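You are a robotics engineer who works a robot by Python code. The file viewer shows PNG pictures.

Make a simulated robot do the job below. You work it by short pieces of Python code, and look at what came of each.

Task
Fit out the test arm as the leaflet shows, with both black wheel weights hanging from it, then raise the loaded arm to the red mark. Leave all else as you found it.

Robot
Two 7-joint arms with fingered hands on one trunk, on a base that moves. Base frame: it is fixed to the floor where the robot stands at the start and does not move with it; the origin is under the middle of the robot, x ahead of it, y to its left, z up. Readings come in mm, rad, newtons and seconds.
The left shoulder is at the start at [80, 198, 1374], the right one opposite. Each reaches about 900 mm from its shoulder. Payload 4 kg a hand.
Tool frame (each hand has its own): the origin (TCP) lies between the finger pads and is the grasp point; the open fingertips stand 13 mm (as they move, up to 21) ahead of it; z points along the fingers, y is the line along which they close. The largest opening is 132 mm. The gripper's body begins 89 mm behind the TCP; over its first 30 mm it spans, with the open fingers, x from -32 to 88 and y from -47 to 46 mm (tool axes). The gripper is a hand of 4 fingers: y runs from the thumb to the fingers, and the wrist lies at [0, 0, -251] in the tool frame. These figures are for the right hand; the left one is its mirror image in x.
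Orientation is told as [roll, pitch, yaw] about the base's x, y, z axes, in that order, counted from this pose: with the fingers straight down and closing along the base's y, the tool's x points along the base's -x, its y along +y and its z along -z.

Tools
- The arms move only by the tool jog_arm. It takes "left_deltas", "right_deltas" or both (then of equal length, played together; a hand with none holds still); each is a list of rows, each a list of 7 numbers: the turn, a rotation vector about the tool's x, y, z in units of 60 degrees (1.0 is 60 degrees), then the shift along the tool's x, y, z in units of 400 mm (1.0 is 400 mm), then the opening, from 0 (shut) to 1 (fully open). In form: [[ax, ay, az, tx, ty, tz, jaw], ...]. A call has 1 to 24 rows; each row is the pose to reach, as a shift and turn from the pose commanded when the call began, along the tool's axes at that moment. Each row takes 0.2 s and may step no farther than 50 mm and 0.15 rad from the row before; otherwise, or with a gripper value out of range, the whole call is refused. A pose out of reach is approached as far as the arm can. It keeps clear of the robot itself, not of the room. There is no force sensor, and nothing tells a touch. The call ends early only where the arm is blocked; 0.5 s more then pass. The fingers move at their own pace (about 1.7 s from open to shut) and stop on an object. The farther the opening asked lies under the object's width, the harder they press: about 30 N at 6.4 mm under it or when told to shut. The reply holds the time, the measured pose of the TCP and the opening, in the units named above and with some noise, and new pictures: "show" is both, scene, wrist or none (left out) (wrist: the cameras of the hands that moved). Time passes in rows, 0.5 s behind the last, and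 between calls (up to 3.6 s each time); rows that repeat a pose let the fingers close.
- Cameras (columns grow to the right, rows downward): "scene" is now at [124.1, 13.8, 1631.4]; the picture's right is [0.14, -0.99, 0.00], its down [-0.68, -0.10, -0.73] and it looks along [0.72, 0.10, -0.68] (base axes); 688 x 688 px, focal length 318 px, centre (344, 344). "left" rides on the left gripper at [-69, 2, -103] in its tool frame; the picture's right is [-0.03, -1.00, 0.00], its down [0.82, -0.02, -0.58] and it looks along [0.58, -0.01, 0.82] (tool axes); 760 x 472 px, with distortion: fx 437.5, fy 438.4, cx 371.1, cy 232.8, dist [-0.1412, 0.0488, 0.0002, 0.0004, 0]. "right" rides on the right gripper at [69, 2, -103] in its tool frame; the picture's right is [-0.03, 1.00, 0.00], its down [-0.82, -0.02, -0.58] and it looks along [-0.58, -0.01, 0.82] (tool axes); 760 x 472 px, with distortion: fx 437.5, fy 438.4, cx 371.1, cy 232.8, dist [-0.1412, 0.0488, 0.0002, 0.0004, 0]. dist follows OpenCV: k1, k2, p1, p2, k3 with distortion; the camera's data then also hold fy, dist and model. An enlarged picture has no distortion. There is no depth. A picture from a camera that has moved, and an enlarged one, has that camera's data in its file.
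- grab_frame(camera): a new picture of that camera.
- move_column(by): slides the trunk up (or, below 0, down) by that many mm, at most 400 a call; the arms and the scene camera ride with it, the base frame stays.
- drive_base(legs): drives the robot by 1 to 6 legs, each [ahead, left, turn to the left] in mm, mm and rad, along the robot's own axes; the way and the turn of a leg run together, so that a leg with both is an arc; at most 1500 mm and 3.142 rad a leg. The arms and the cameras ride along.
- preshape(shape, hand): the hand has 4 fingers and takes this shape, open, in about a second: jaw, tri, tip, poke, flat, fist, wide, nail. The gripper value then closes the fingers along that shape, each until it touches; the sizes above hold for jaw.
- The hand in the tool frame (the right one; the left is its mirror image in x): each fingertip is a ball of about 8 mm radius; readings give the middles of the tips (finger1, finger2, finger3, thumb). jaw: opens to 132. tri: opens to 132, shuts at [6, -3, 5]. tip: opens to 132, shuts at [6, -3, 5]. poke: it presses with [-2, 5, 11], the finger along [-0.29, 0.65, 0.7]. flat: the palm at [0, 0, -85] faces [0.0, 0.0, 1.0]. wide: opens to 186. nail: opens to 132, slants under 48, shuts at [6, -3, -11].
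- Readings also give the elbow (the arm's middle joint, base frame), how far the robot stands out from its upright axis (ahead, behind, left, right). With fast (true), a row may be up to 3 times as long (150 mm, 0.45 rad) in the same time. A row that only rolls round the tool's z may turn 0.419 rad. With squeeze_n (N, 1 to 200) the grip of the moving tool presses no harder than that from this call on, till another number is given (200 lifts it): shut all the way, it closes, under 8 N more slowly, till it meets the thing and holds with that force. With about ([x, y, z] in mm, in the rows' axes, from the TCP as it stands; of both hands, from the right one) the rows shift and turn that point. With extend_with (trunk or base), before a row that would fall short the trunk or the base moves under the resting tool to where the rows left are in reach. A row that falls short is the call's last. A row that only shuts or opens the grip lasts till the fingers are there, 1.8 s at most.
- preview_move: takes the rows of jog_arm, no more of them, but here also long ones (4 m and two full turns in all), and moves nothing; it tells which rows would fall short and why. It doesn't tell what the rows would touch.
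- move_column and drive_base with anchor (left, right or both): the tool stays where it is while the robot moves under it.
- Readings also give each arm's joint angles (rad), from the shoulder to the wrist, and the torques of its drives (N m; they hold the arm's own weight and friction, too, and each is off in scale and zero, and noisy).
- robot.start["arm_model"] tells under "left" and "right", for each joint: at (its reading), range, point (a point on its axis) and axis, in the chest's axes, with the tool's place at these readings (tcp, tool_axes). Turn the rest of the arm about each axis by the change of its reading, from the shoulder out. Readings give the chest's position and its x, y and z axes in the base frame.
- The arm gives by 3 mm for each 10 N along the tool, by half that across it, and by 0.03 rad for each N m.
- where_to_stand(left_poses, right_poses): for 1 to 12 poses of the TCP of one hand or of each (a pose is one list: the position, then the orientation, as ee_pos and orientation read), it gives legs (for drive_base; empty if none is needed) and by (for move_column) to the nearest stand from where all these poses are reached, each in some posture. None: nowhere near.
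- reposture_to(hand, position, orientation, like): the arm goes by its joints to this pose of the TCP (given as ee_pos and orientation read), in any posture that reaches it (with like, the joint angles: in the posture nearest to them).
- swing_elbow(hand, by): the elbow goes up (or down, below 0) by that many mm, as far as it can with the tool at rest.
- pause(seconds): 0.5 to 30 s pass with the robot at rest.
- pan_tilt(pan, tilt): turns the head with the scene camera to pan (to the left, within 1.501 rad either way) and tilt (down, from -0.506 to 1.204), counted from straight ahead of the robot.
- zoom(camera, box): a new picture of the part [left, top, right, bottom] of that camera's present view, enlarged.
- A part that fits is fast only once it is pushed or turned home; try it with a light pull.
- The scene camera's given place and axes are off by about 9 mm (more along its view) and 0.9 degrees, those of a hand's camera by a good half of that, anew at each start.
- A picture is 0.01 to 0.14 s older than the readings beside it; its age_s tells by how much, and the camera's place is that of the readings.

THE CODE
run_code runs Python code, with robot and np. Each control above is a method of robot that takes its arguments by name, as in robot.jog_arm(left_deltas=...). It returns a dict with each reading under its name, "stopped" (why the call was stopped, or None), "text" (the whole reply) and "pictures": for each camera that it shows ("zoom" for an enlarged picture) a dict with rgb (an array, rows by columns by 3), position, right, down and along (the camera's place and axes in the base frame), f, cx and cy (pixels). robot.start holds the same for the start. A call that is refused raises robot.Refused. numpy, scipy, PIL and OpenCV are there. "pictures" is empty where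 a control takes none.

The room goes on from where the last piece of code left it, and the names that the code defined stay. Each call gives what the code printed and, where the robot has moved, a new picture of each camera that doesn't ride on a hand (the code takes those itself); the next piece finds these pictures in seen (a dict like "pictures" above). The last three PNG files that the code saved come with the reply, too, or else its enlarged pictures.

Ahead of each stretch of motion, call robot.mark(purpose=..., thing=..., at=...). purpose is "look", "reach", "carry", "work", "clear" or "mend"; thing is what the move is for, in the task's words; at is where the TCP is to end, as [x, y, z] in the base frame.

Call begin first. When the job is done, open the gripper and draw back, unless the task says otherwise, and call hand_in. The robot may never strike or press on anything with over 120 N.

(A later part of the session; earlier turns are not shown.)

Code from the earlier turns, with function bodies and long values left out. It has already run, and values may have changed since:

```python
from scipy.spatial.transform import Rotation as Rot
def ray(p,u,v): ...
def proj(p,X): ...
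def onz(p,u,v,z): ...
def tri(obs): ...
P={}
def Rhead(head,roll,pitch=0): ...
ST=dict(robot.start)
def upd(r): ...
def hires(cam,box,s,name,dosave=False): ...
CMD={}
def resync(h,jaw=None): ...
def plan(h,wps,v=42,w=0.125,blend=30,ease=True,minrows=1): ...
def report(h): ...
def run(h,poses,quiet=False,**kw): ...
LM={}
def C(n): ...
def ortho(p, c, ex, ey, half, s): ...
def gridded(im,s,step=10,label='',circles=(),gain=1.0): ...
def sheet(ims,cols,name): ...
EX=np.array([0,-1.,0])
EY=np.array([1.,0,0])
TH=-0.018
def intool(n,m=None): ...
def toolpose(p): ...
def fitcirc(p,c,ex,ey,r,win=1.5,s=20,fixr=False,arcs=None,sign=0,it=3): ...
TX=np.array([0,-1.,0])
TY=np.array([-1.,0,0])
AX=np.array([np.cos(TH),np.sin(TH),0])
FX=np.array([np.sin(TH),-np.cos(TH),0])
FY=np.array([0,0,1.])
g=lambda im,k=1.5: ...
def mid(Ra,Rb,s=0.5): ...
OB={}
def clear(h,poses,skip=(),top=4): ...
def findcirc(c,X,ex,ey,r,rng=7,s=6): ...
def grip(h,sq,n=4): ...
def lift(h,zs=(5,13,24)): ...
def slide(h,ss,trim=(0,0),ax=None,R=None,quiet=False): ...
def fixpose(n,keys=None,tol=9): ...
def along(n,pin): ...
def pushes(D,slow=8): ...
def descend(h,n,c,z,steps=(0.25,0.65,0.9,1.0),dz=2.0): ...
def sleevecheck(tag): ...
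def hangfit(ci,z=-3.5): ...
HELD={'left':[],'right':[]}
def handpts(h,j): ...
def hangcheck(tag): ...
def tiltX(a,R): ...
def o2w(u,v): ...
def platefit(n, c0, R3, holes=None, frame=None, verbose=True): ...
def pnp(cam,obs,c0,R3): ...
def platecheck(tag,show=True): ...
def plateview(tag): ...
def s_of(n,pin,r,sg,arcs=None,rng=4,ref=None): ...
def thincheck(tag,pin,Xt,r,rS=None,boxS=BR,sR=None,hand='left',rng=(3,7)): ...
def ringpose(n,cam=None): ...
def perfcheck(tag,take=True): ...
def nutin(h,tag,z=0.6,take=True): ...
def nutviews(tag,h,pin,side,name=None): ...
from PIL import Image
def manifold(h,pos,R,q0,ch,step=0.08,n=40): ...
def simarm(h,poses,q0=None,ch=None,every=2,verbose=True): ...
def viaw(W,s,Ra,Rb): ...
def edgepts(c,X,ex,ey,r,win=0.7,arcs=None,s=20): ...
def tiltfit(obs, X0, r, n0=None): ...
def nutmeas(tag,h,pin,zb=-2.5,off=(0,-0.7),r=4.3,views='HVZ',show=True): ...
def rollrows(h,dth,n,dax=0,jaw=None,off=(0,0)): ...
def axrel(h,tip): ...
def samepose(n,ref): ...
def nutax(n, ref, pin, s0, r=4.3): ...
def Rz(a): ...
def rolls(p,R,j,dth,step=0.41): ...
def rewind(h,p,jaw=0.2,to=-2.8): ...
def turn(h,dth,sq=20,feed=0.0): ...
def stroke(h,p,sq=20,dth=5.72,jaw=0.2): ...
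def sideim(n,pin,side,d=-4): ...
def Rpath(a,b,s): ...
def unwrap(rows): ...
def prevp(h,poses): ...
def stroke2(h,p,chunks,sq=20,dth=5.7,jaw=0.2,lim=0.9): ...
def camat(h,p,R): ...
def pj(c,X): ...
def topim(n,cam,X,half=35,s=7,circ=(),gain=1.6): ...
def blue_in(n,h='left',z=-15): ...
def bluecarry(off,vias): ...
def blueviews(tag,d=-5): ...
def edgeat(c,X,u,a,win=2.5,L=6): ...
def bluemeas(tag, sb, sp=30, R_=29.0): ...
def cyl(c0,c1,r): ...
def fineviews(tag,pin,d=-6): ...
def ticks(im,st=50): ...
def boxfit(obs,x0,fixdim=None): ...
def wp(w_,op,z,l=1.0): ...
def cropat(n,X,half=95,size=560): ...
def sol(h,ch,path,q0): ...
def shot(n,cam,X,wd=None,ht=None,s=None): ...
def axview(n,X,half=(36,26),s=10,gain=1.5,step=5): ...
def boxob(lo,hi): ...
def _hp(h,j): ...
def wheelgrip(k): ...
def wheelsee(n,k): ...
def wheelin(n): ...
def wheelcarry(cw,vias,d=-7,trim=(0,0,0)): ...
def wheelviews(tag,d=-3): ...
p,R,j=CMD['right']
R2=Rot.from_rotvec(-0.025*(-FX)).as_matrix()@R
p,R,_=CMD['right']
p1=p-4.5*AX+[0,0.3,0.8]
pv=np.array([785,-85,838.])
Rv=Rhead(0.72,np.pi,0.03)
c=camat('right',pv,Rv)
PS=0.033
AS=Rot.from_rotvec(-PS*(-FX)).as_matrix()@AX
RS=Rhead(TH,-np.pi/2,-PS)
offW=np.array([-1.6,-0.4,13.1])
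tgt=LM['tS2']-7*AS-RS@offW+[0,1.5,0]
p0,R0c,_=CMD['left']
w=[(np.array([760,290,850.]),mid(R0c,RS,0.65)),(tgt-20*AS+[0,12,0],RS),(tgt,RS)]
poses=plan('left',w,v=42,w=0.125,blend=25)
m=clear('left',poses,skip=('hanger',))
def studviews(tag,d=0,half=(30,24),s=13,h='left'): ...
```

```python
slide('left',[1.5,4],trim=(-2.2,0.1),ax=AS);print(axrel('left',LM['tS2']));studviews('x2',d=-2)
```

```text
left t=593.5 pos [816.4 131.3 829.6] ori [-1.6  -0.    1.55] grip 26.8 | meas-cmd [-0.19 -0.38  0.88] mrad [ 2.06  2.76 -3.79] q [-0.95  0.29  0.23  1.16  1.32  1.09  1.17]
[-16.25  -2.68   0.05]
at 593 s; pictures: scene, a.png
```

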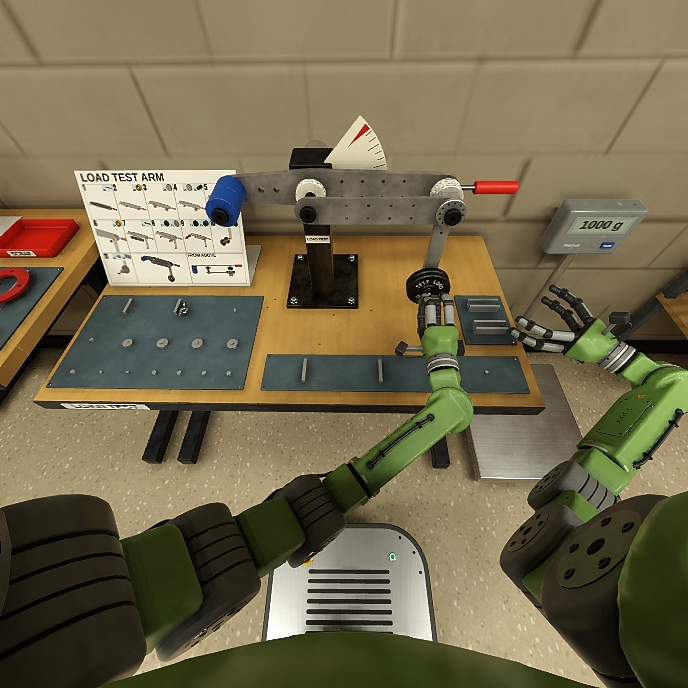

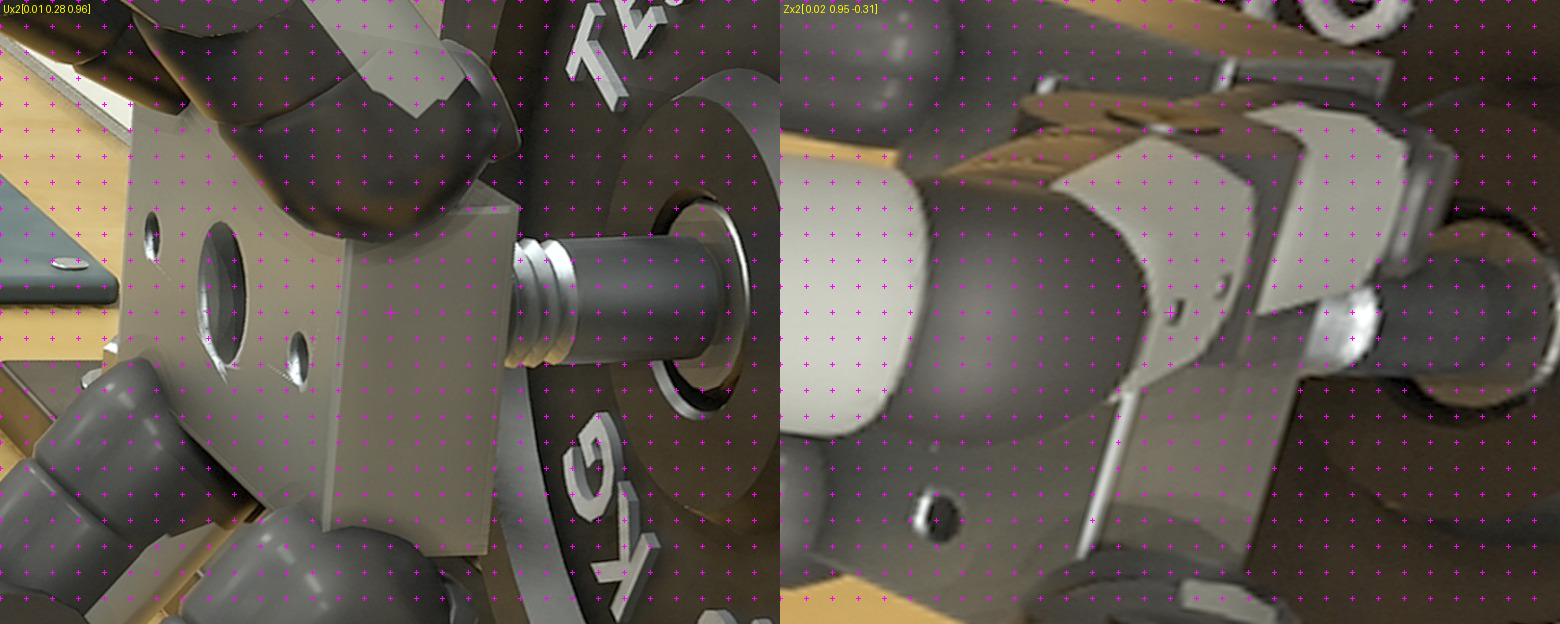

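```python
slide('left',[1,4,8,13],trim=(-0.9,-1.05),ax=AS);a=axrel('left',LM['tS2']);print(a,ST['left_joint torques']);studviews('x3',d=6)
```

```text
left t=594.8 pos [828.7 130.  829.6] ori [-1.6  -0.    1.55] grip 27.1 | meas-cmd [-0.89 -0.54  1.5 ] mrad [ 2.06  2.76 -3.79] q [-0.93  0.32  0.22  1.12  1.31  1.06  1.2 ]
[-3.93 -3.76  0.05] [0.12, 18.06, 11.61, 4.6, -1.33, -0.54, -0.07]
at 595 s; pictures: scene, a.png
```

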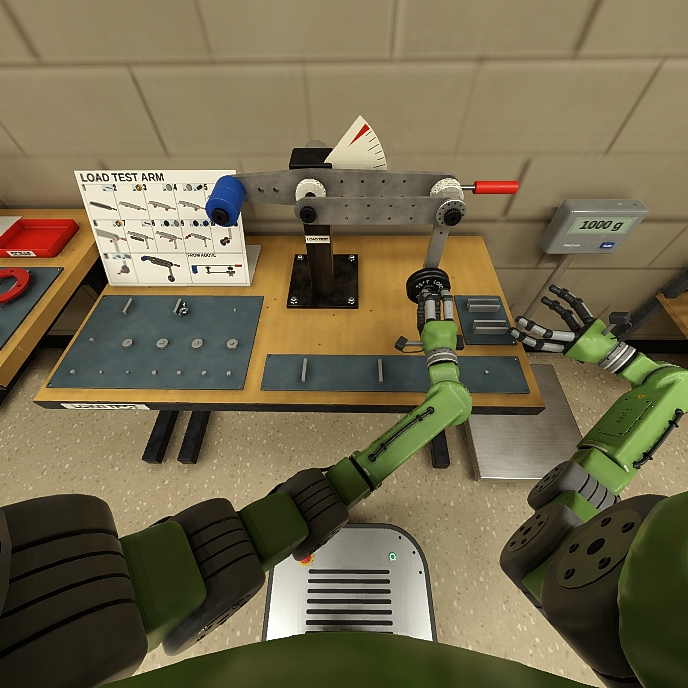

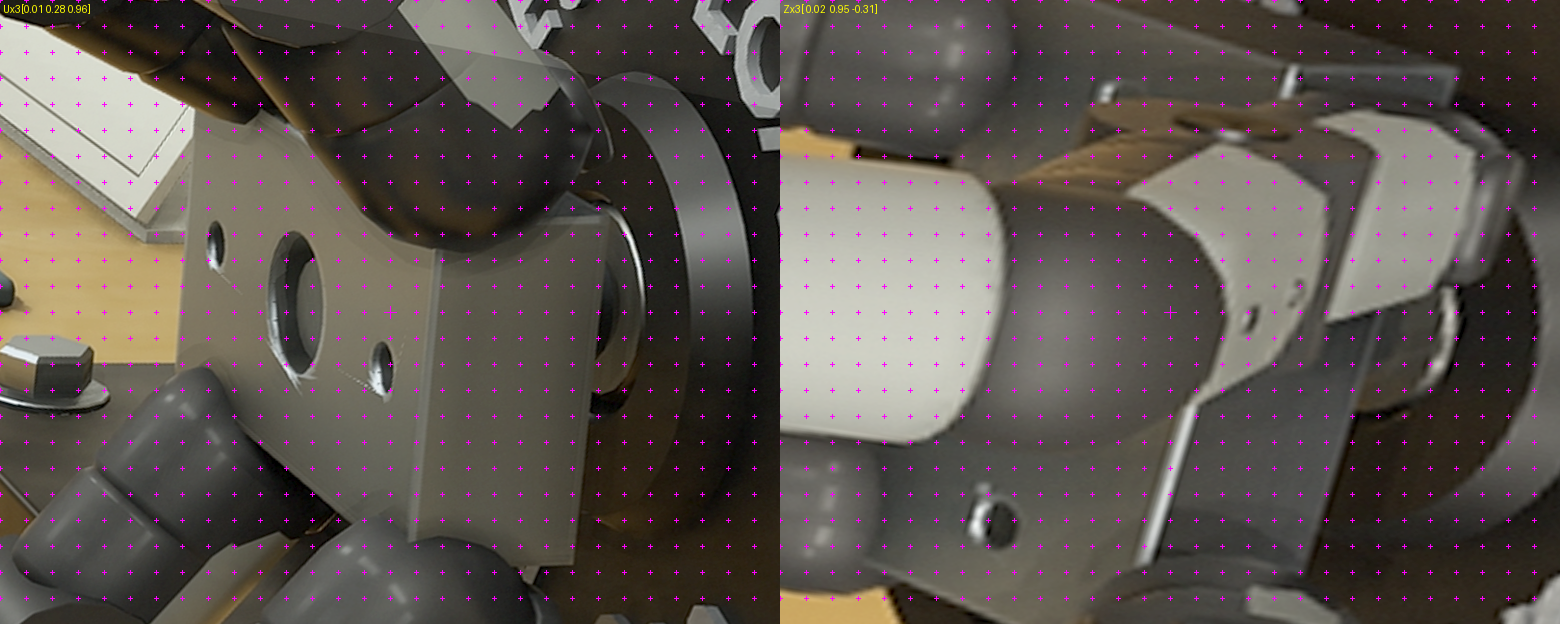

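```python
slide('left',[4,9,13,16,17.5],trim=(0,-0.3),ax=AS);print(axrel('left',LM['tS2']),ST['left_joint torques']);studviews('x4',d=14)
```

```text
left t=596.3 pos [842.8 131.3 829.5] ori [-1.6  -0.    1.55] grip 27.4 | meas-cmd [-4.27  1.07  1.12] mrad [ 4.02  0.72 -3.79] q [-0.91  0.36  0.2   1.08  1.31  1.03  1.23]
[10.14 -2.21 -0.05] [2.57, 19.93, 11.54, 4.3, -1.08, -0.42, 0.03]
at 596 s; pictures: scene, a.png
```

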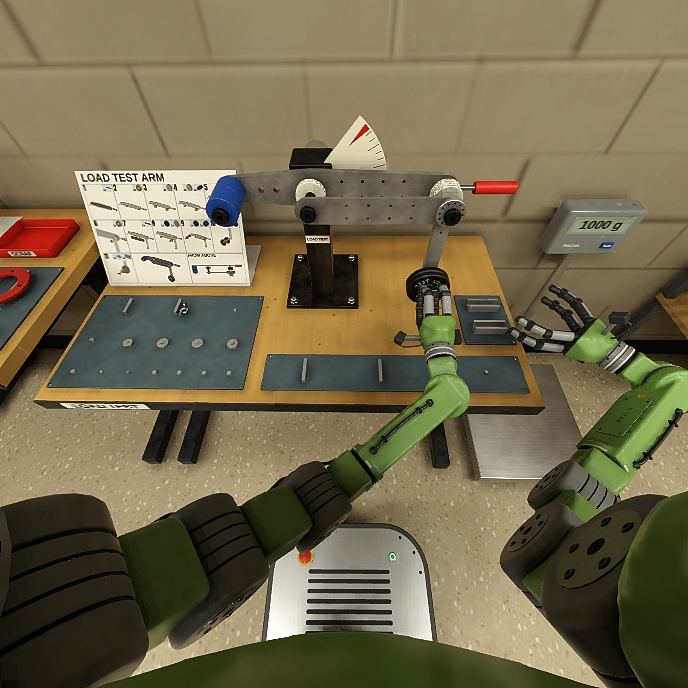

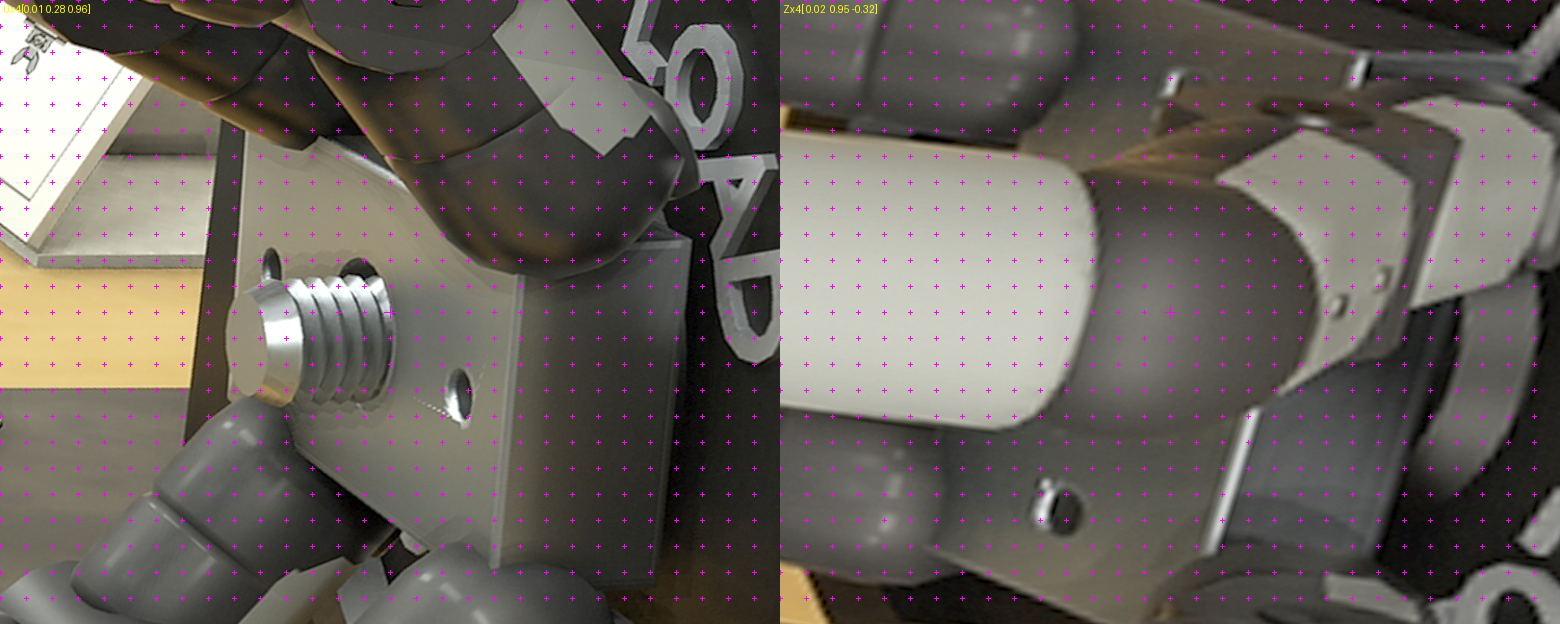

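```python
Wn=np.array([900,768,717.]);shot('Zwn','scene',Wn,36,36,19)
cands=[]
for n,p in P.items():
    try:
        c=C(n);uv=proj(c,Wn);H_,W_=p['rgb'].shape[:2];d=np.linalg.norm(Wn-c['position'])
        if 30<uv[0]<W_-30 and 30<uv[1]<H_-30 and (Wn-c['position'])@c['along']>0: cands.append((round(c['f']/d,1),n,np.round(c['position']).tolist()))
    except Exception as e: pass
cands.sort(key=lambda x:-x[0]);print(cands[:14])
def cropat2(n,X,half,size):
    c=C(n);v=np.array(X)-c['position'];v/=np.linalg.norm(v);ex=np.cross(v,[0,0,1.]);ex/=np.linalg.norm(ex);ey=np.cross(ex,v)
    s=size/2/half;return gridded(ortho(c,X,ex,ey,half,s),s,step=10,gain=1.3,label=n),(c,np.array(X),ex,ey,half,s)
CR={k[1]:cropat2(k[1],Wn,35,560) for k in cands[:6]}
sheet([v[0] for v in CR.values()],3,'a.png')
```

```text
[(np.float64(7.3), 'Lwing1', [850.0, 1051.0, 867.0]), (np.float64(5.2), 'Zwn', [324.0, 320.0, 1364.0]), (np.float64(4.7), 'Gb2', [979.0, 705.0, 864.0]), (np.float64(4.3), 'Lb2', [978.0, 704.0, 879.0]), (np.float64(4.2), 'Zb1', [401.0, 642.0, 1465.0]), (np.float64(4.2), 'Zw3', [399.0, 640.0, 1461.0]), (np.float64(2.4), 'Ld2w', [850.0, 1051.0, 867.0]), (np.float64(1.9), 'R3', [582.0, -142.0, 1128.0]), (np.float64(1.9), 'S4', [389.0, 433.0, 1482.0]), (np.float64(1.8), 'S3', [387.0, 434.0, 1558.0]), (np.float64(1.7), 'S2', [395.0, 443.0, 1646.0]), (np.float64(1.3), 'S0', [124.0, 13.0, 1640.0]), (np.float64(1.3), 'S1', [122.0, 12.0, 1646.0])]
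at 596 s; pictures: a.png
```

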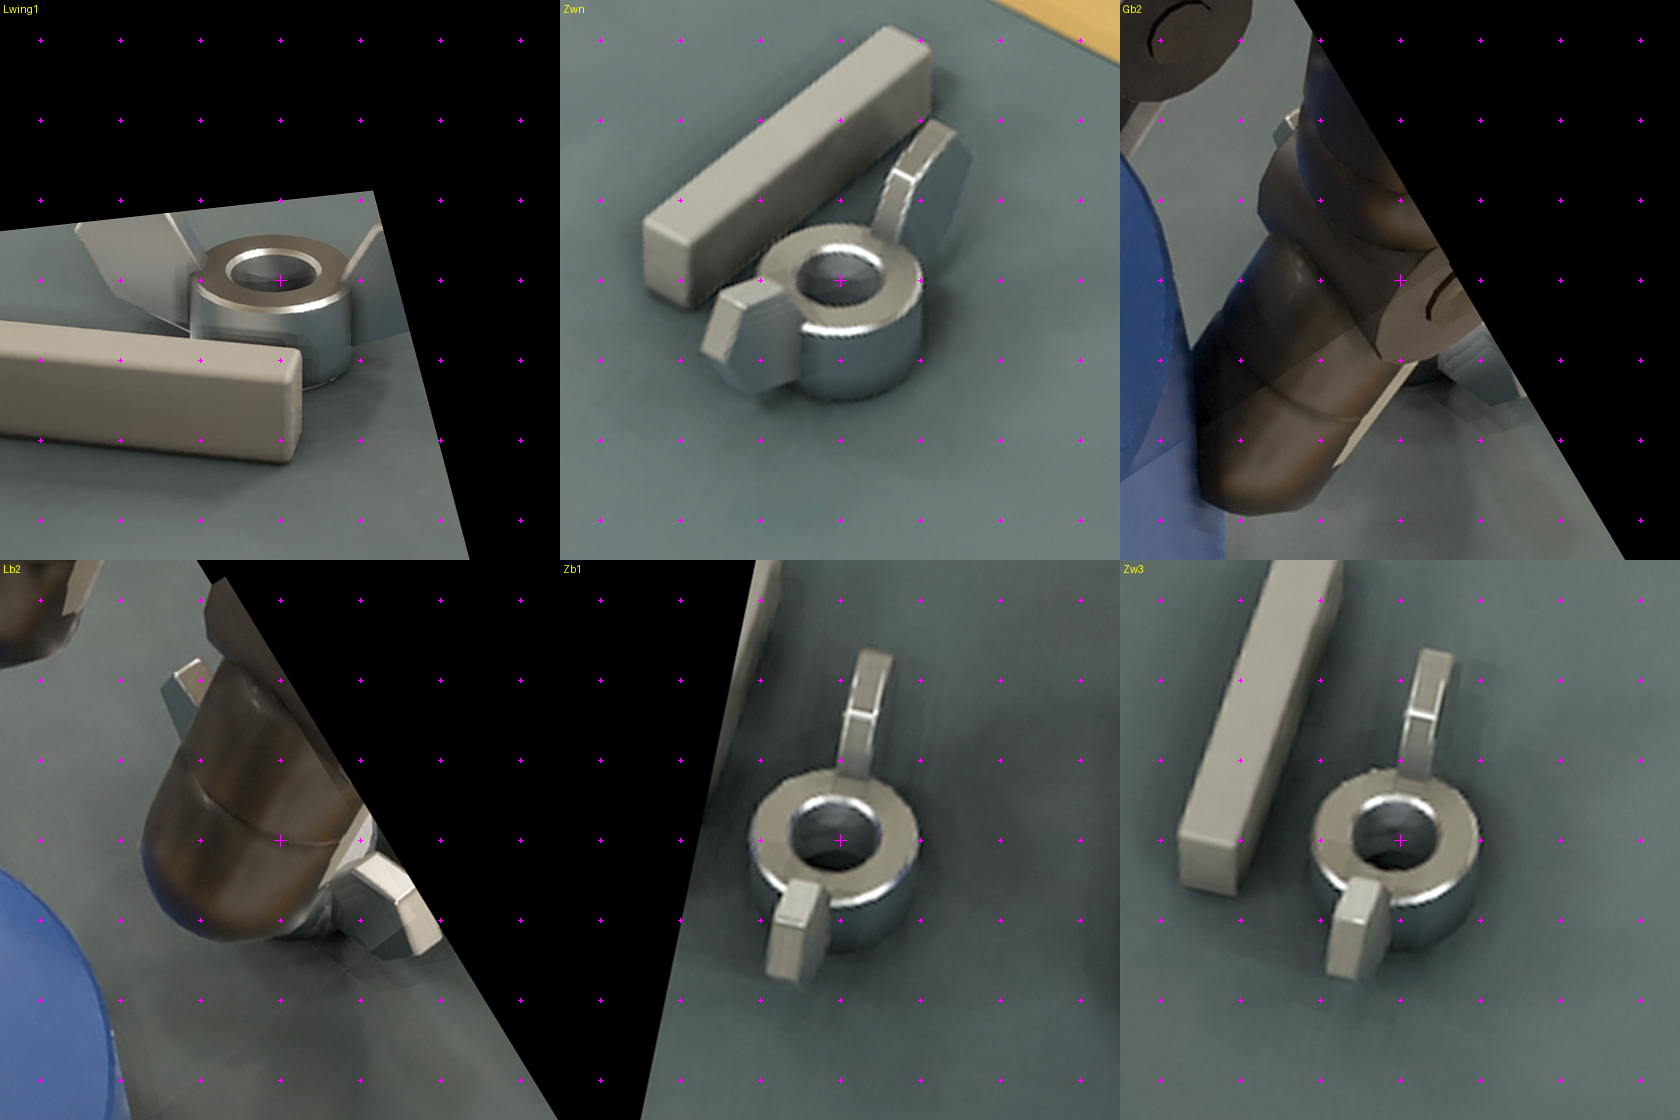

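```python
def cr2obs(n,x,y):
    c,X0,ex,ey,half,s=CR[n][1];Xp=X0+(x/s-half)*ex+(half-y/s)*ey;return (c,*proj(c,Xp))
def T(*o):
    X_,e=tri([cr2obs(*k) for k in o]);return np.round(X_,1),np.round(e,1)
print('hole',T(('Zwn',280,279),('Zw3',276,276),('Lwing1',273,272)))
print('far apex',T(('Zwn',345,175),('Zw3',300,155)))
print('far outer top',T(('Zwn',385,125),('Zw3',317,92)))
print('near apex',T(('Zwn',210,283),('Zw3',242,322)),T(('Zwn',210,283),('Zw3',242,322),('Lwing1',380,227)))
print('near outer top',T(('Zwn',172,300),('Zw3',232,358)))
print('near tip',T(('Zwn',153,352),('Zw3',222,417)))
print('bar +y near',T(('Zwn',85,218),('Zw3',60,273),('Lwing1',293,378)))
print('bar -y near',T(('Zwn',130,240),('Zw3',117,282),('Lwing1',301,350)))
for nm,xy in(('bar far +y',(328,25)),('bar far -y',(371,48))): print(nm,onz(*cr2obs('Zwn',*xy),719))
for nm,k in(('far wing low',('Lwing1',112,291)),('far wing tip',('Lwing1',76,231)),('root',('Lwing1',190,330))):
    c,u,v=cr2obs(*k);o,d=ray(c,u,v);print(nm,o+d*(771-o[1])/d[1])
```

```text
hole (array([900.3, 768.2, 717.6]), array([0.6, 0.4, 0.8]))
far apex (array([914.7, 769.1, 723.7]), array([0.1, 0.1]))
far outer top (array([922.6, 768.9, 726.7]), array([0.1, 0.1]))
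near apex (array([888.2, 769.8, 723.8]), array([0., 0.])) (array([887.1, 769.1, 725.6]), array([0.5, 0.4, 0.5]))
near outer top (array([880.1, 769.1, 727.2]), array([0.2, 0.2]))
near tip (array([875.6, 769. , 721.6]), array([0.2, 0.2]))
bar +y near (array([893.6, 794.3, 718. ]), array([0.4, 0.4, 0.3]))
bar -y near (array([894. , 787.2, 717.9]), array([0.3, 0.3, 0.2]))
bar far +y [941.26 792.22 719.  ]
bar far -y [940.99 785.02 719.  ]
far wing low [920.9  771.   715.07]
far wing tip [925.24 771.   723.11]
root [910.97 771.   710.44]
at 596 s; pictures: none, as the robot has not moved
```

```python
HELD['left']=[];OB['wash']=cyl(LM['tS2']+9*AS,LM['tS2']+22*AS,27.5)
p,R,_=CMD['left'];p1=p-5*AS+[0,0.5,0.8]
robot.mark(purpose='clear',thing='rectangular washer',at=[float(x) for x in p1-45*AS])
run('left',[(p1,R,0.0),(p1,R,0.32),(p1-5*AS,R,0.32),(p1-20*AS,R,0.32),(p1-38*AS,R,0.32),(p1-45*AS,R,0.32)])
studviews('x5',d=10)
Wn=np.array([900.7,768.6,717.3])
robot.mark(purpose='reach',thing='wing nut',at=[900.7,768.6,728.0])
ch=np.array(ST['chest position']);r=upd(robot.drive_base(legs=[[float(266-ch[0]),float(364-ch[1]),0]],anchor='both'));print(ST['robot x, y, heading'],ST['chest position'],r['stopped'])
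resync('right');resync('left');report('right');report('left')
```

```text
left t=598.6 pos [797.8 131.5 829.4] ori [-1.6  -0.    1.55] grip 42.9 | meas-cmd [ 0.69 -0.13  1.87] mrad [ 4.1   4.71 -4.79] q [-0.99  0.24  0.26  1.2   1.31  1.13  1.13]
[266.4, 367.1, -0.003] [266.4, 362.3, 1116.0] None
right t=600.7 pos [784.7 -89.4 838.7] ori [ 0.04  1.54 -2.38] grip 117.7 | meas-cmd [0. 0. 0.] mrad [0. 0. 0.] q [ 1.03  0.27  0.41  1.    2.33 -2.19  0.88]
left t=600.7 pos [796.3 130.  829.1] ori [-1.6  -0.    1.55] grip 42.9 | meas-cmd [0. 0. 0.] mrad [0. 0. 0.] q [-1.13  0.28  0.24  1.16  1.22  1.31  1.1 ]
at 601 s; pictures: scene, a.png
```

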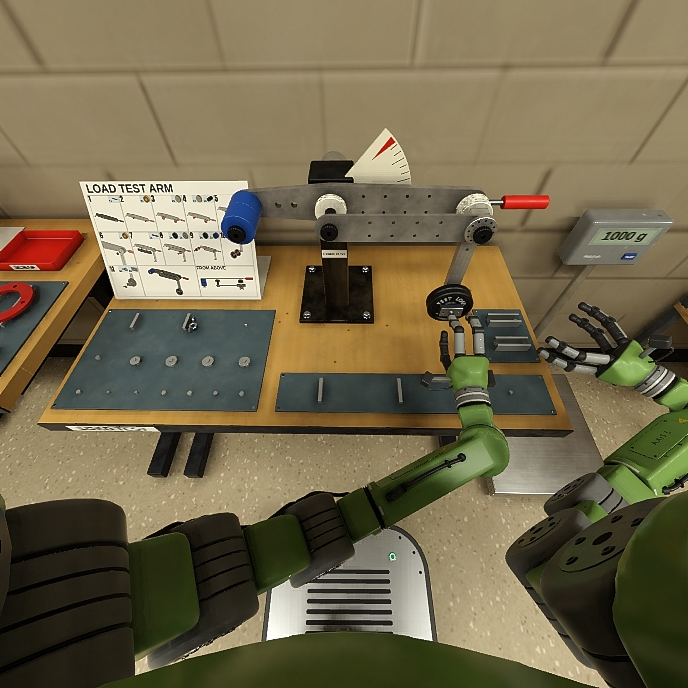

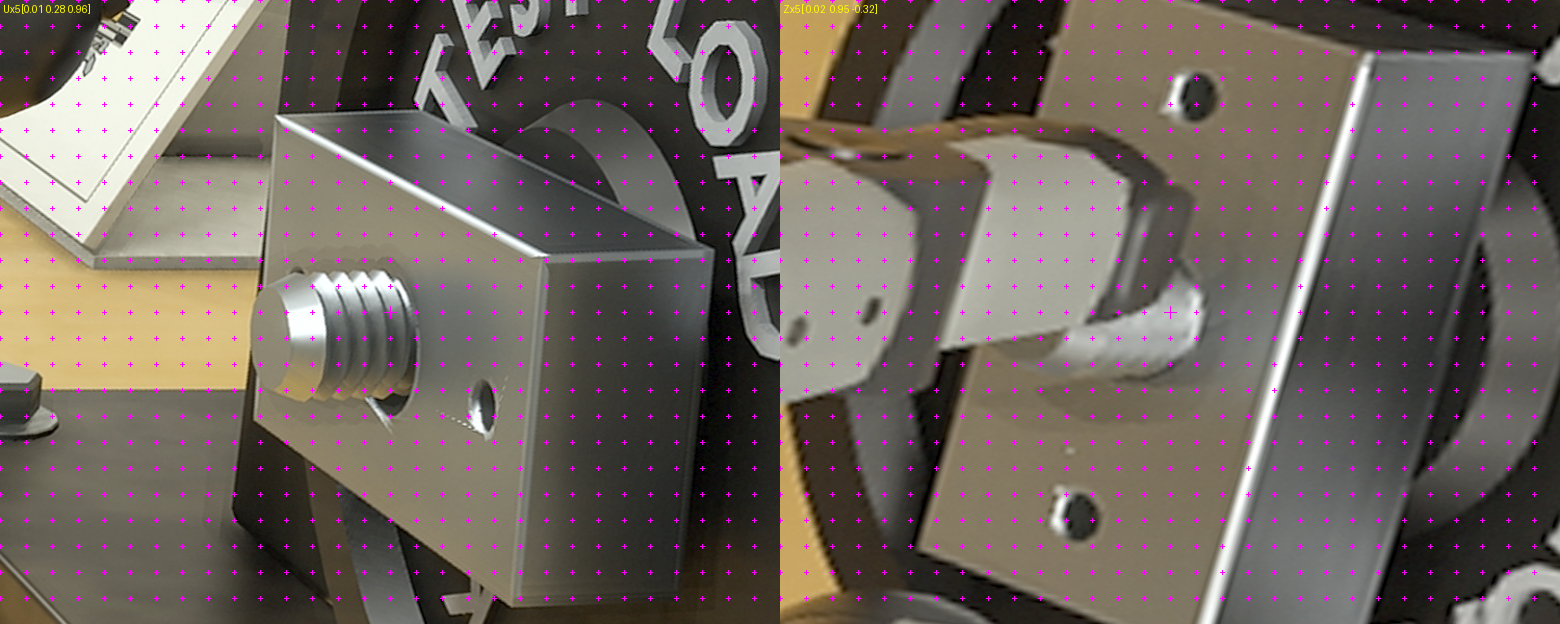

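```python
A=(TH,-np.pi/2,-PS);B=(0.0,-np.pi,np.pi/2);Rg=Rhead(*B);JW=12.5/132;X=np.r_[Wn[:2],728.3]
w=[(np.array([790,330,828.]),Rpath(A,B,0.22),0.25),(np.array([815,570,820.]),Rpath(A,B,0.58),0.16),(np.array([880,735,795.]),Rpath(A,B,0.93),0.16),(X+[-1,0,36],Rg,0.16)]
poses=plan('left',w,v=46,w=0.135,blend=30);simarm('left',poses,every=3);m=clear('left',poses,skip=('hanger',),top=5)
if m>10 and prevp('left',poses):
    run('left',poses+[poses[-1]]);print(ST['left_fingertips'])
    hires('left',[253,60,507,260],3,'Lwn2');c=findcirc(C('Lwn2'),Wn,EX,EY,5.6,4);c,rr,e=fitcirc(C('Lwn2'),c,EX,EY,5.6,win=0.8);print(c,rr,e,toolpose(P['Lwn2'])[0])
    sheet([g(P['Lwn2']['rgb'],1.2),gridded(ortho(C('Lwn2'),c,EX,EY,32,10),10,step=5,gain=1.3,circles=[rr,10.5])],2,'a.png')
```

```text
0 [796. 152. 829.] [-1.11  0.2   0.28  1.24  1.3   1.3   1.07] e 0.0 m 0.74 rear [  93.  167. -164.] elb [408. 431. 820.]
3 [791. 284. 828.] [-0.93 -0.2   0.48  1.7   1.73  1.31  0.86] e 0.0 m 0.86 rear [  58.  224. -164.] elb [372. 522. 800.]
6 [798. 407. 825.] [-0.6  -0.39  0.62  1.94  2.14  1.48  0.62] e 0.0 m 0.63 rear [  25.  233. -155.] elb [352. 554. 806.]
9 [810. 523. 822.] [-0.14 -0.36  0.77  1.9   2.43  1.86  0.31] e 0.0 m 0.43 rear [  19.  205. -157.] elb [385. 553. 820.]
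12 [834. 619. 813.] [ 0.14 -0.13  0.9   1.54  2.37  2.26  0.14] e 0.0 m 0.49 rear [  56.  194. -166.] elb [464. 576. 854.]
15 [866. 700. 800.] [0.28 0.24 0.88 1.02 2.23 2.45 0.13] e 0.0 m 0.41 rear [ 116.  208. -163.] elb [543. 617. 912.]
18 [900. 769. 764.] [0.36 0.79 0.44 0.59 2.3  2.3  0.37] e 0.0 m 0.56 rear [ 189.  239. -118.] elb [615. 661. 975.]
clearance: ['wing 25 (tip, row 18)', 'stud 32 (tip, row 0)', 'wash 32 (tip, row 0)', 'table 44 (tip, row 18)', 'hw 45 (tip, row 1)']
19 rows; every row is in reach
left t=605.1 pos [901.2 768.4 765.1] ori [ 0.    0.   -3.14] grip 20.6 | meas-cmd [ 1.5 -0.2  0.8] mrad [ 0.   -1.    0.59] q [0.36 0.77 0.44 0.64 2.27 2.34 0.35]
[[-17.3, 19.4, 5.0], [18.1, 18.7, 5.7], [17.4, -19.4, 5.2], [-17.8, -19.7, 6.1]]
[900.06 769.07 717.3 ] 5.316472892705978 0.020006827231119864 [899.   767.8  765.81]
at 605 s; pictures: scene, a.png
```

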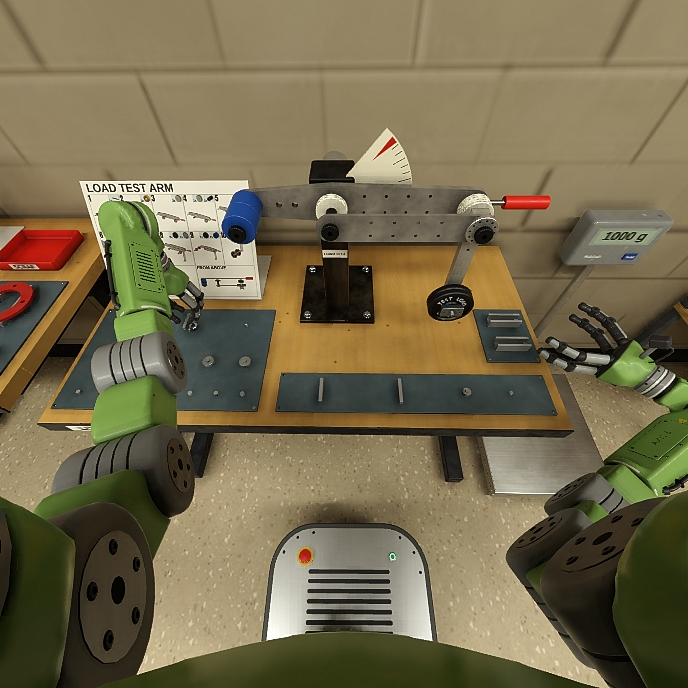

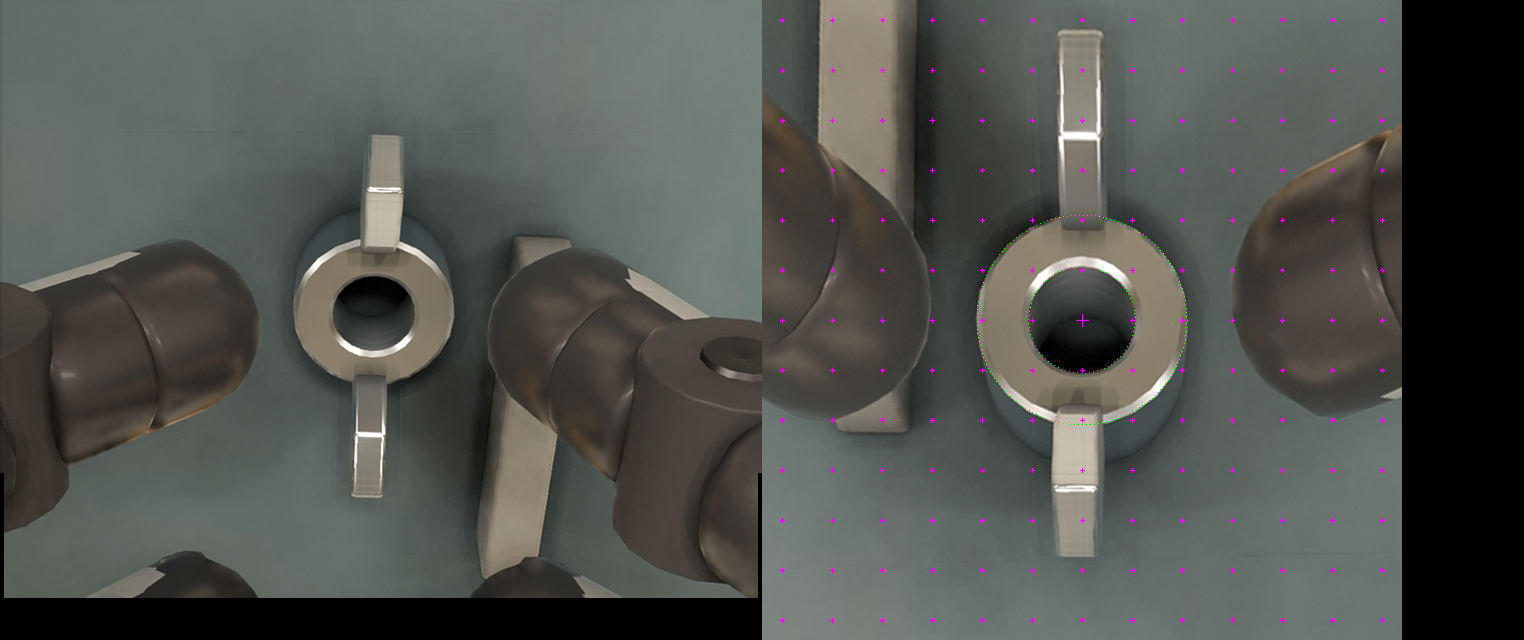

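```python
p0,R,j=CMD['left'];pg=np.r_[p0[:2]+[0.9,0.5],728.2];JW=10.5/132
run('left',[(np.r_[p0[:2]+(pg[:2]-p0[:2])*min(1,s*2),p0[2]+(pg[2]-p0[2])*s],R,JW) for s in(0.25,0.6,0.85,1.0)]);print(ST['left_fingertips'])
hires('left',[253,130,507,288],3,'Lwn3');im0=gridded(ortho(intool('Lwn3'),[0,0,11.5],TX,TY,32,9),9,step=5,gain=1.3,circles=[5.3,10.5])
sheet([g(P['Lwn3']['rgb'],1.2),im0],2,'a.png')
```

```text
left t=606.4 pos [902.2 771.2 727.4] ori [ 0.   -0.   -3.14] grip 10.2 | meas-cmd [ 1.6  2.1 -0.8] mrad [-0.    1.    0.59] q [0.36 0.79 0.33 0.65 2.36 2.21 0.43]
[[-17.5, 13.1, 4.9], [18.0, 12.2, 4.6], [18.2, -11.3, 4.6], [-17.4, -13.2, 4.7]]
at 606 s; pictures: scene, a.png
```

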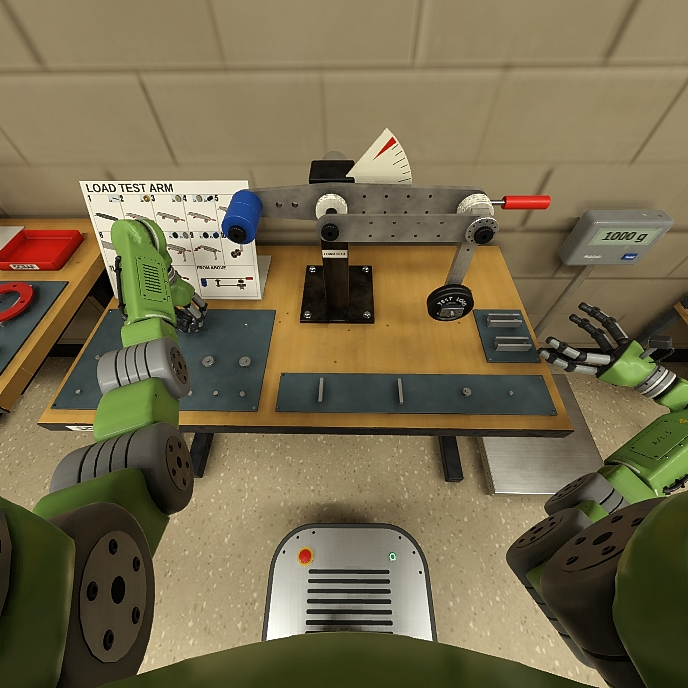

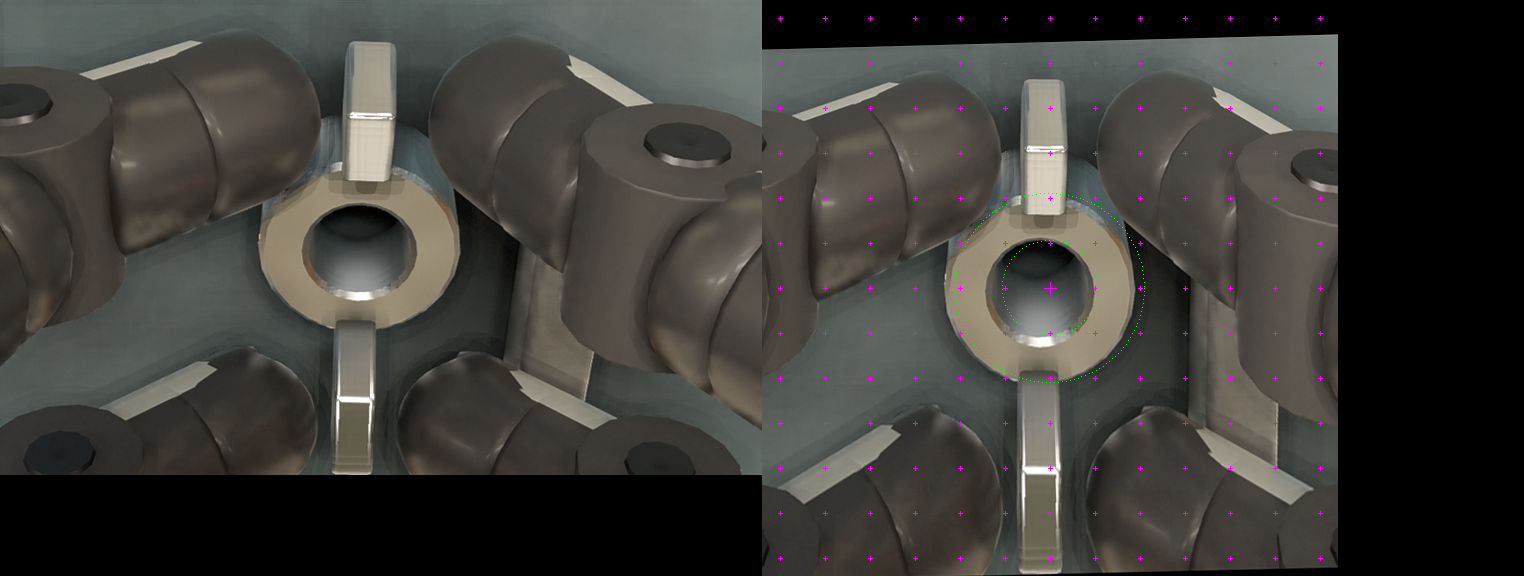

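```python
p,R,j=CMD['left'];p=p+[0,-0.7,0]
run('left',[(p,R,j),(p,R,0.0),(p,R,0.0),(p,R,0.0)],squeeze_n=20);print(ST['left_fingertips'])
robot.mark(purpose='carry',thing='wing nut',at=[float(x) for x in LM['tS2']-18*AS])
lift('left',(4,12,26));report('left')
hires('left',[253,110,507,300],3,'Lwn4');ci=intool('Lwn4');c=findcirc(ci,[0,0,10.5],TX,TY,5.3,4);c,rr,e=fitcirc(ci,c,TX,TY,5.3,win=0.7);c2,r2,e2=fitcirc(ci,c,TX,TY,10.4,win=0.8,arcs=[(-50,50),(130,230)]);print(c,rr,e,c2,r2)
sheet([g(P['Lwn4']['rgb'],1.2),gridded(ortho(ci,[0,0,10.5],TX,TY,32,9),9,step=5,gain=1.3,circles=[5.3,10.5])],2,'a.png')
```

```text
left t=608.5 pos [901.3 768.8 727. ] ori [ 0.   -0.   -3.14] grip 0.9 | meas-cmd [ 0.7  0.4 -1.2] mrad [-0.    1.    0.59] q [0.36 0.79 0.33 0.65 2.36 2.21 0.43]
[[-17.8, 8.2, 4.2], [18.1, 6.3, 5.4], [18.0, -7.7, 3.9], [-18.3, -5.7, 4.4]]
left t=609.6 pos [901.8 769.7 752.5] ori [ 0.   -0.   -3.14] grip 0.9 | meas-cmd [ 1.2  1.3 -1.7] mrad [-0.    1.    0.59] q [0.36 0.78 0.4  0.65 2.3  2.3  0.37]
[ 0.62  1.05 10.5 ] 5.613150977050087 0.07187625559340038 [ 0.73  0.75 10.5 ] 10.702125073250425
at 610 s; pictures: scene, a.png
```

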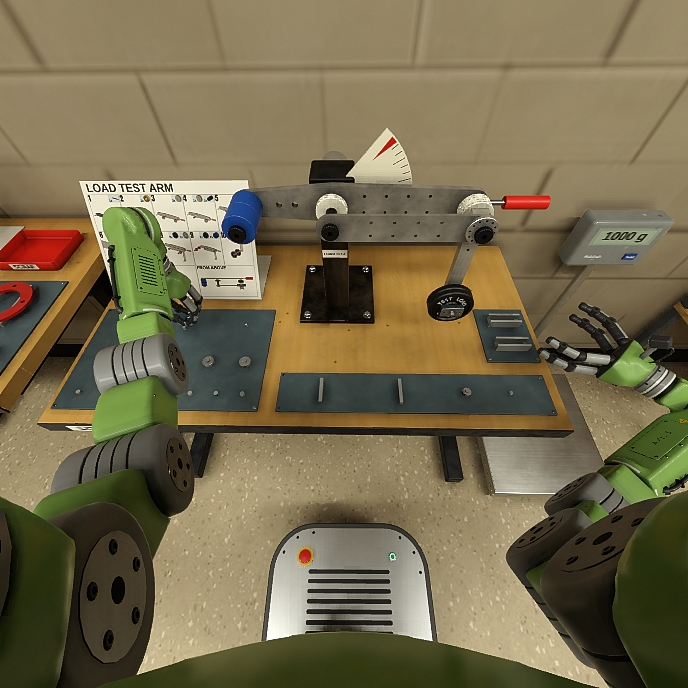

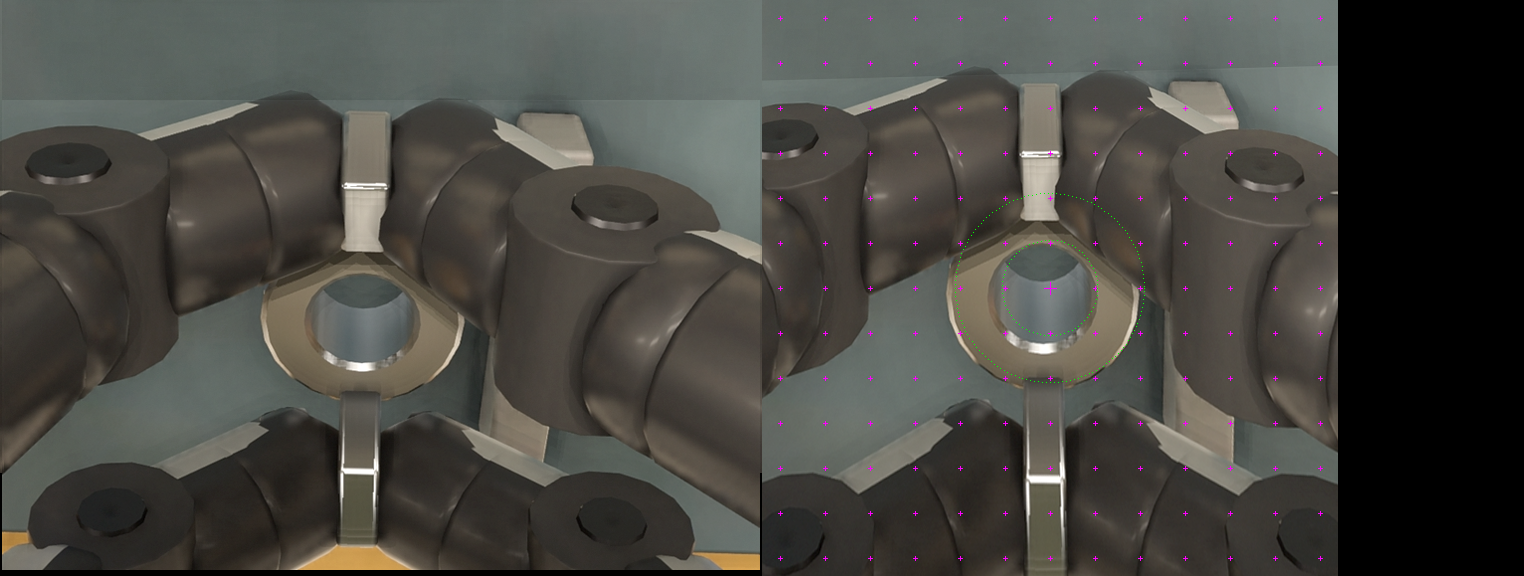

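```python
X=LM['tS2']+3*AS;shot('Uy0','right',X);shot('Zy0','scene',X);res=[]
ex_=-np.cross(AS,[0,0,1.]);ex_=FX;ey_=np.cross(FX,AS);ey_*=np.sign(ey_[2])
ims=[]
for n in('Uy0','Zy0'):
    c=C(n);cc=findcirc(c,LM['tS2']+1*AS,ex_,ey_,3.6,5);cc,rr,e=fitcirc(c,cc,ex_,ey_,3.6,win=0.6);print(n,cc,rr,e);res.append((c,*proj(c,cc)))
    ims.append(axview(n,X,(16,12),24,step=2))
tp,e=tri(res);print(tp,e,(tp-LM['tS2'])@np.stack([AX,-FX,FY],1));sheet(ims,2,'a.png')
```

```text
Uy0 [833.57 129.45 831.26] 3.303816832412482 0.07497448927772288
Zy0 [833.75 133.04 827.64] 3.975753448845814 0.0368943055475782
[834.15 133.17 829.3 ] [1.39 1.39] [ 1.46 -0.49 -0.26]
at 610 s; pictures: a.png
```

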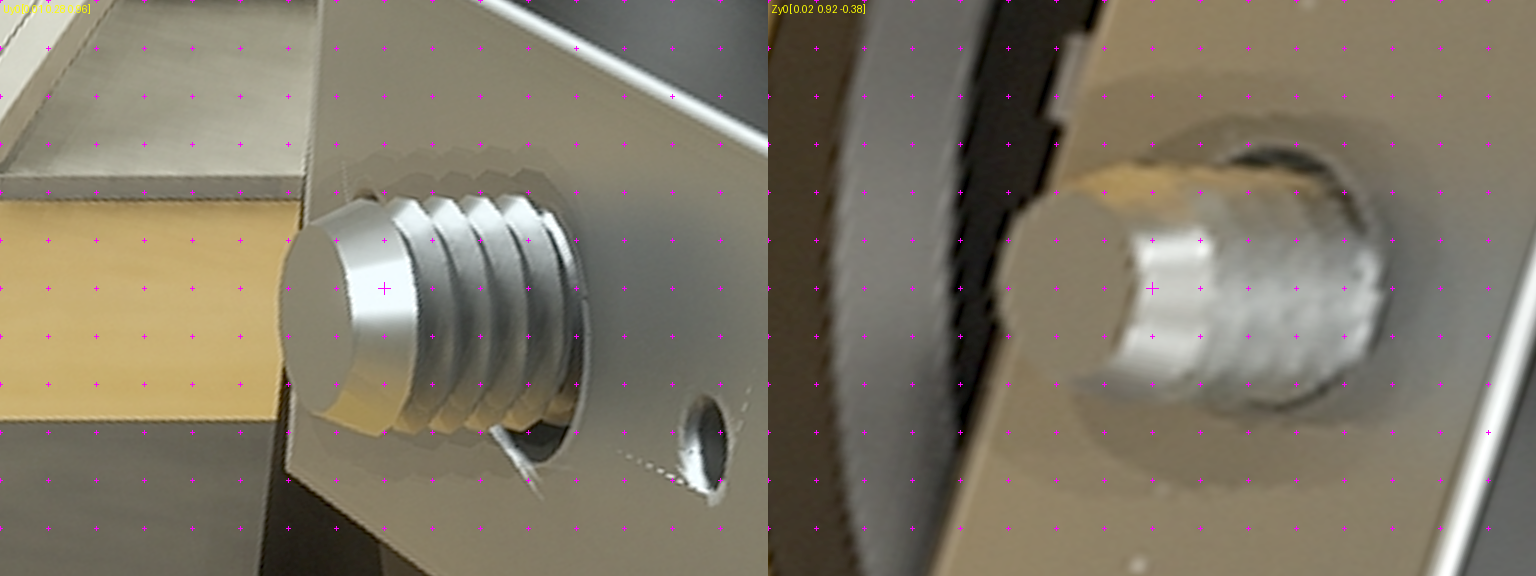

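```python
LM['tS2']=LM['tS2']+[0,-0.5,-1.1];OB.pop('wing');HELD['left']=[([0,0,12],9),([18,0,5],8),([-18,0,5],8)]
RN2=Rhead(TH,-np.pi,-PS);offN=np.array([0.2,0.8,20.0]);tgt=LM['tS2']-7*AS-RN2@offN+[0,0.5,0]
A=(0.0,-np.pi,np.pi/2);B=(TH,-np.pi,-PS);p0=CMD['left'][0]
w=[(p0+[-3,-5,25],None),(np.array([830,610,815.]),Rpath(A,B,0.33)),(np.array([790,340,830.]),Rpath(A,B,0.78)),(tgt-18*AS+[0,14,0],RN2),(tgt,RN2)]
poses=plan('left',w,v=46,w=0.135,blend=25);simarm('left',poses,every=3);m=clear('left',poses,skip=('hanger',),top=5)
if m>2 and prevp('left',poses):
    run('left',poses+[poses[-1]]);print(axrel('left',LM['tS2']));studviews('y1',d=-6,half=(26,22),s=15)
    print({k:v for k,v in ST.items() if 'allow' in k})
```

```text
0 [897. 762. 775.] [0.35 0.74 0.48 0.66 2.24 2.39 0.32] e 0.0 m 0.48 rear [ 184.  236. -123.] elb [611. 659. 968.]
3 [846. 645. 807.] [0.21 0.01 0.87 1.39 2.33 2.39 0.5 ] e 0.0 m 0.47 rear [  80.  197. -168.] elb [495. 593. 868.]
6 [816. 515. 820.] [-0.15 -0.28  0.67  1.94  2.43  1.89  1.07] e 0.0 m 0.43 rear [  32.  204. -161.] elb [396. 554. 813.]
9 [796. 379. 828.] [-0.68 -0.3   0.45  2.    2.09  1.41  1.76] e 0.0 m 0.56 rear [  39.  228. -160.] elb [353. 555. 794.]
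12 [789. 243. 828.] [-1.02 -0.02  0.26  1.68  1.57  1.29  2.3 ] e 0.0 m 0.70 rear [  76.  200. -167.] elb [383. 501. 793.]
15 [806. 135. 827.] [-1.11  0.35  0.1   1.22  1.23  1.29  2.68] e 0.0 m 0.32 rear [ 104.  145. -157.] elb [418. 415. 823.]
clearance: ['stud 6 (held, row 15)', 'wash 15 (held, row 15)', 'table 27 (cam, row 15)', 'hw 28 (held, row 15)', 'blues 71 (wrist, row 2)']
16 rows; every row is in reach
left t=614.1 pos [806.3 135.8 825.8] ori [-3.08  1.54  0.05] grip 0.9 | meas-cmd [ 0.56  0.83 -1.56] mrad [1.81 4.23 5.44] q [-1.11  0.36  0.07  1.25  1.23  1.29  2.67]
[-26.44   2.14  -2.65]
{"right joints allow a turn about the tool's z of": [2.269, -3.84], "left joints allow a turn about the tool's z of": [5.934, -0.349]}
at 614 s; pictures: scene, a.png
```

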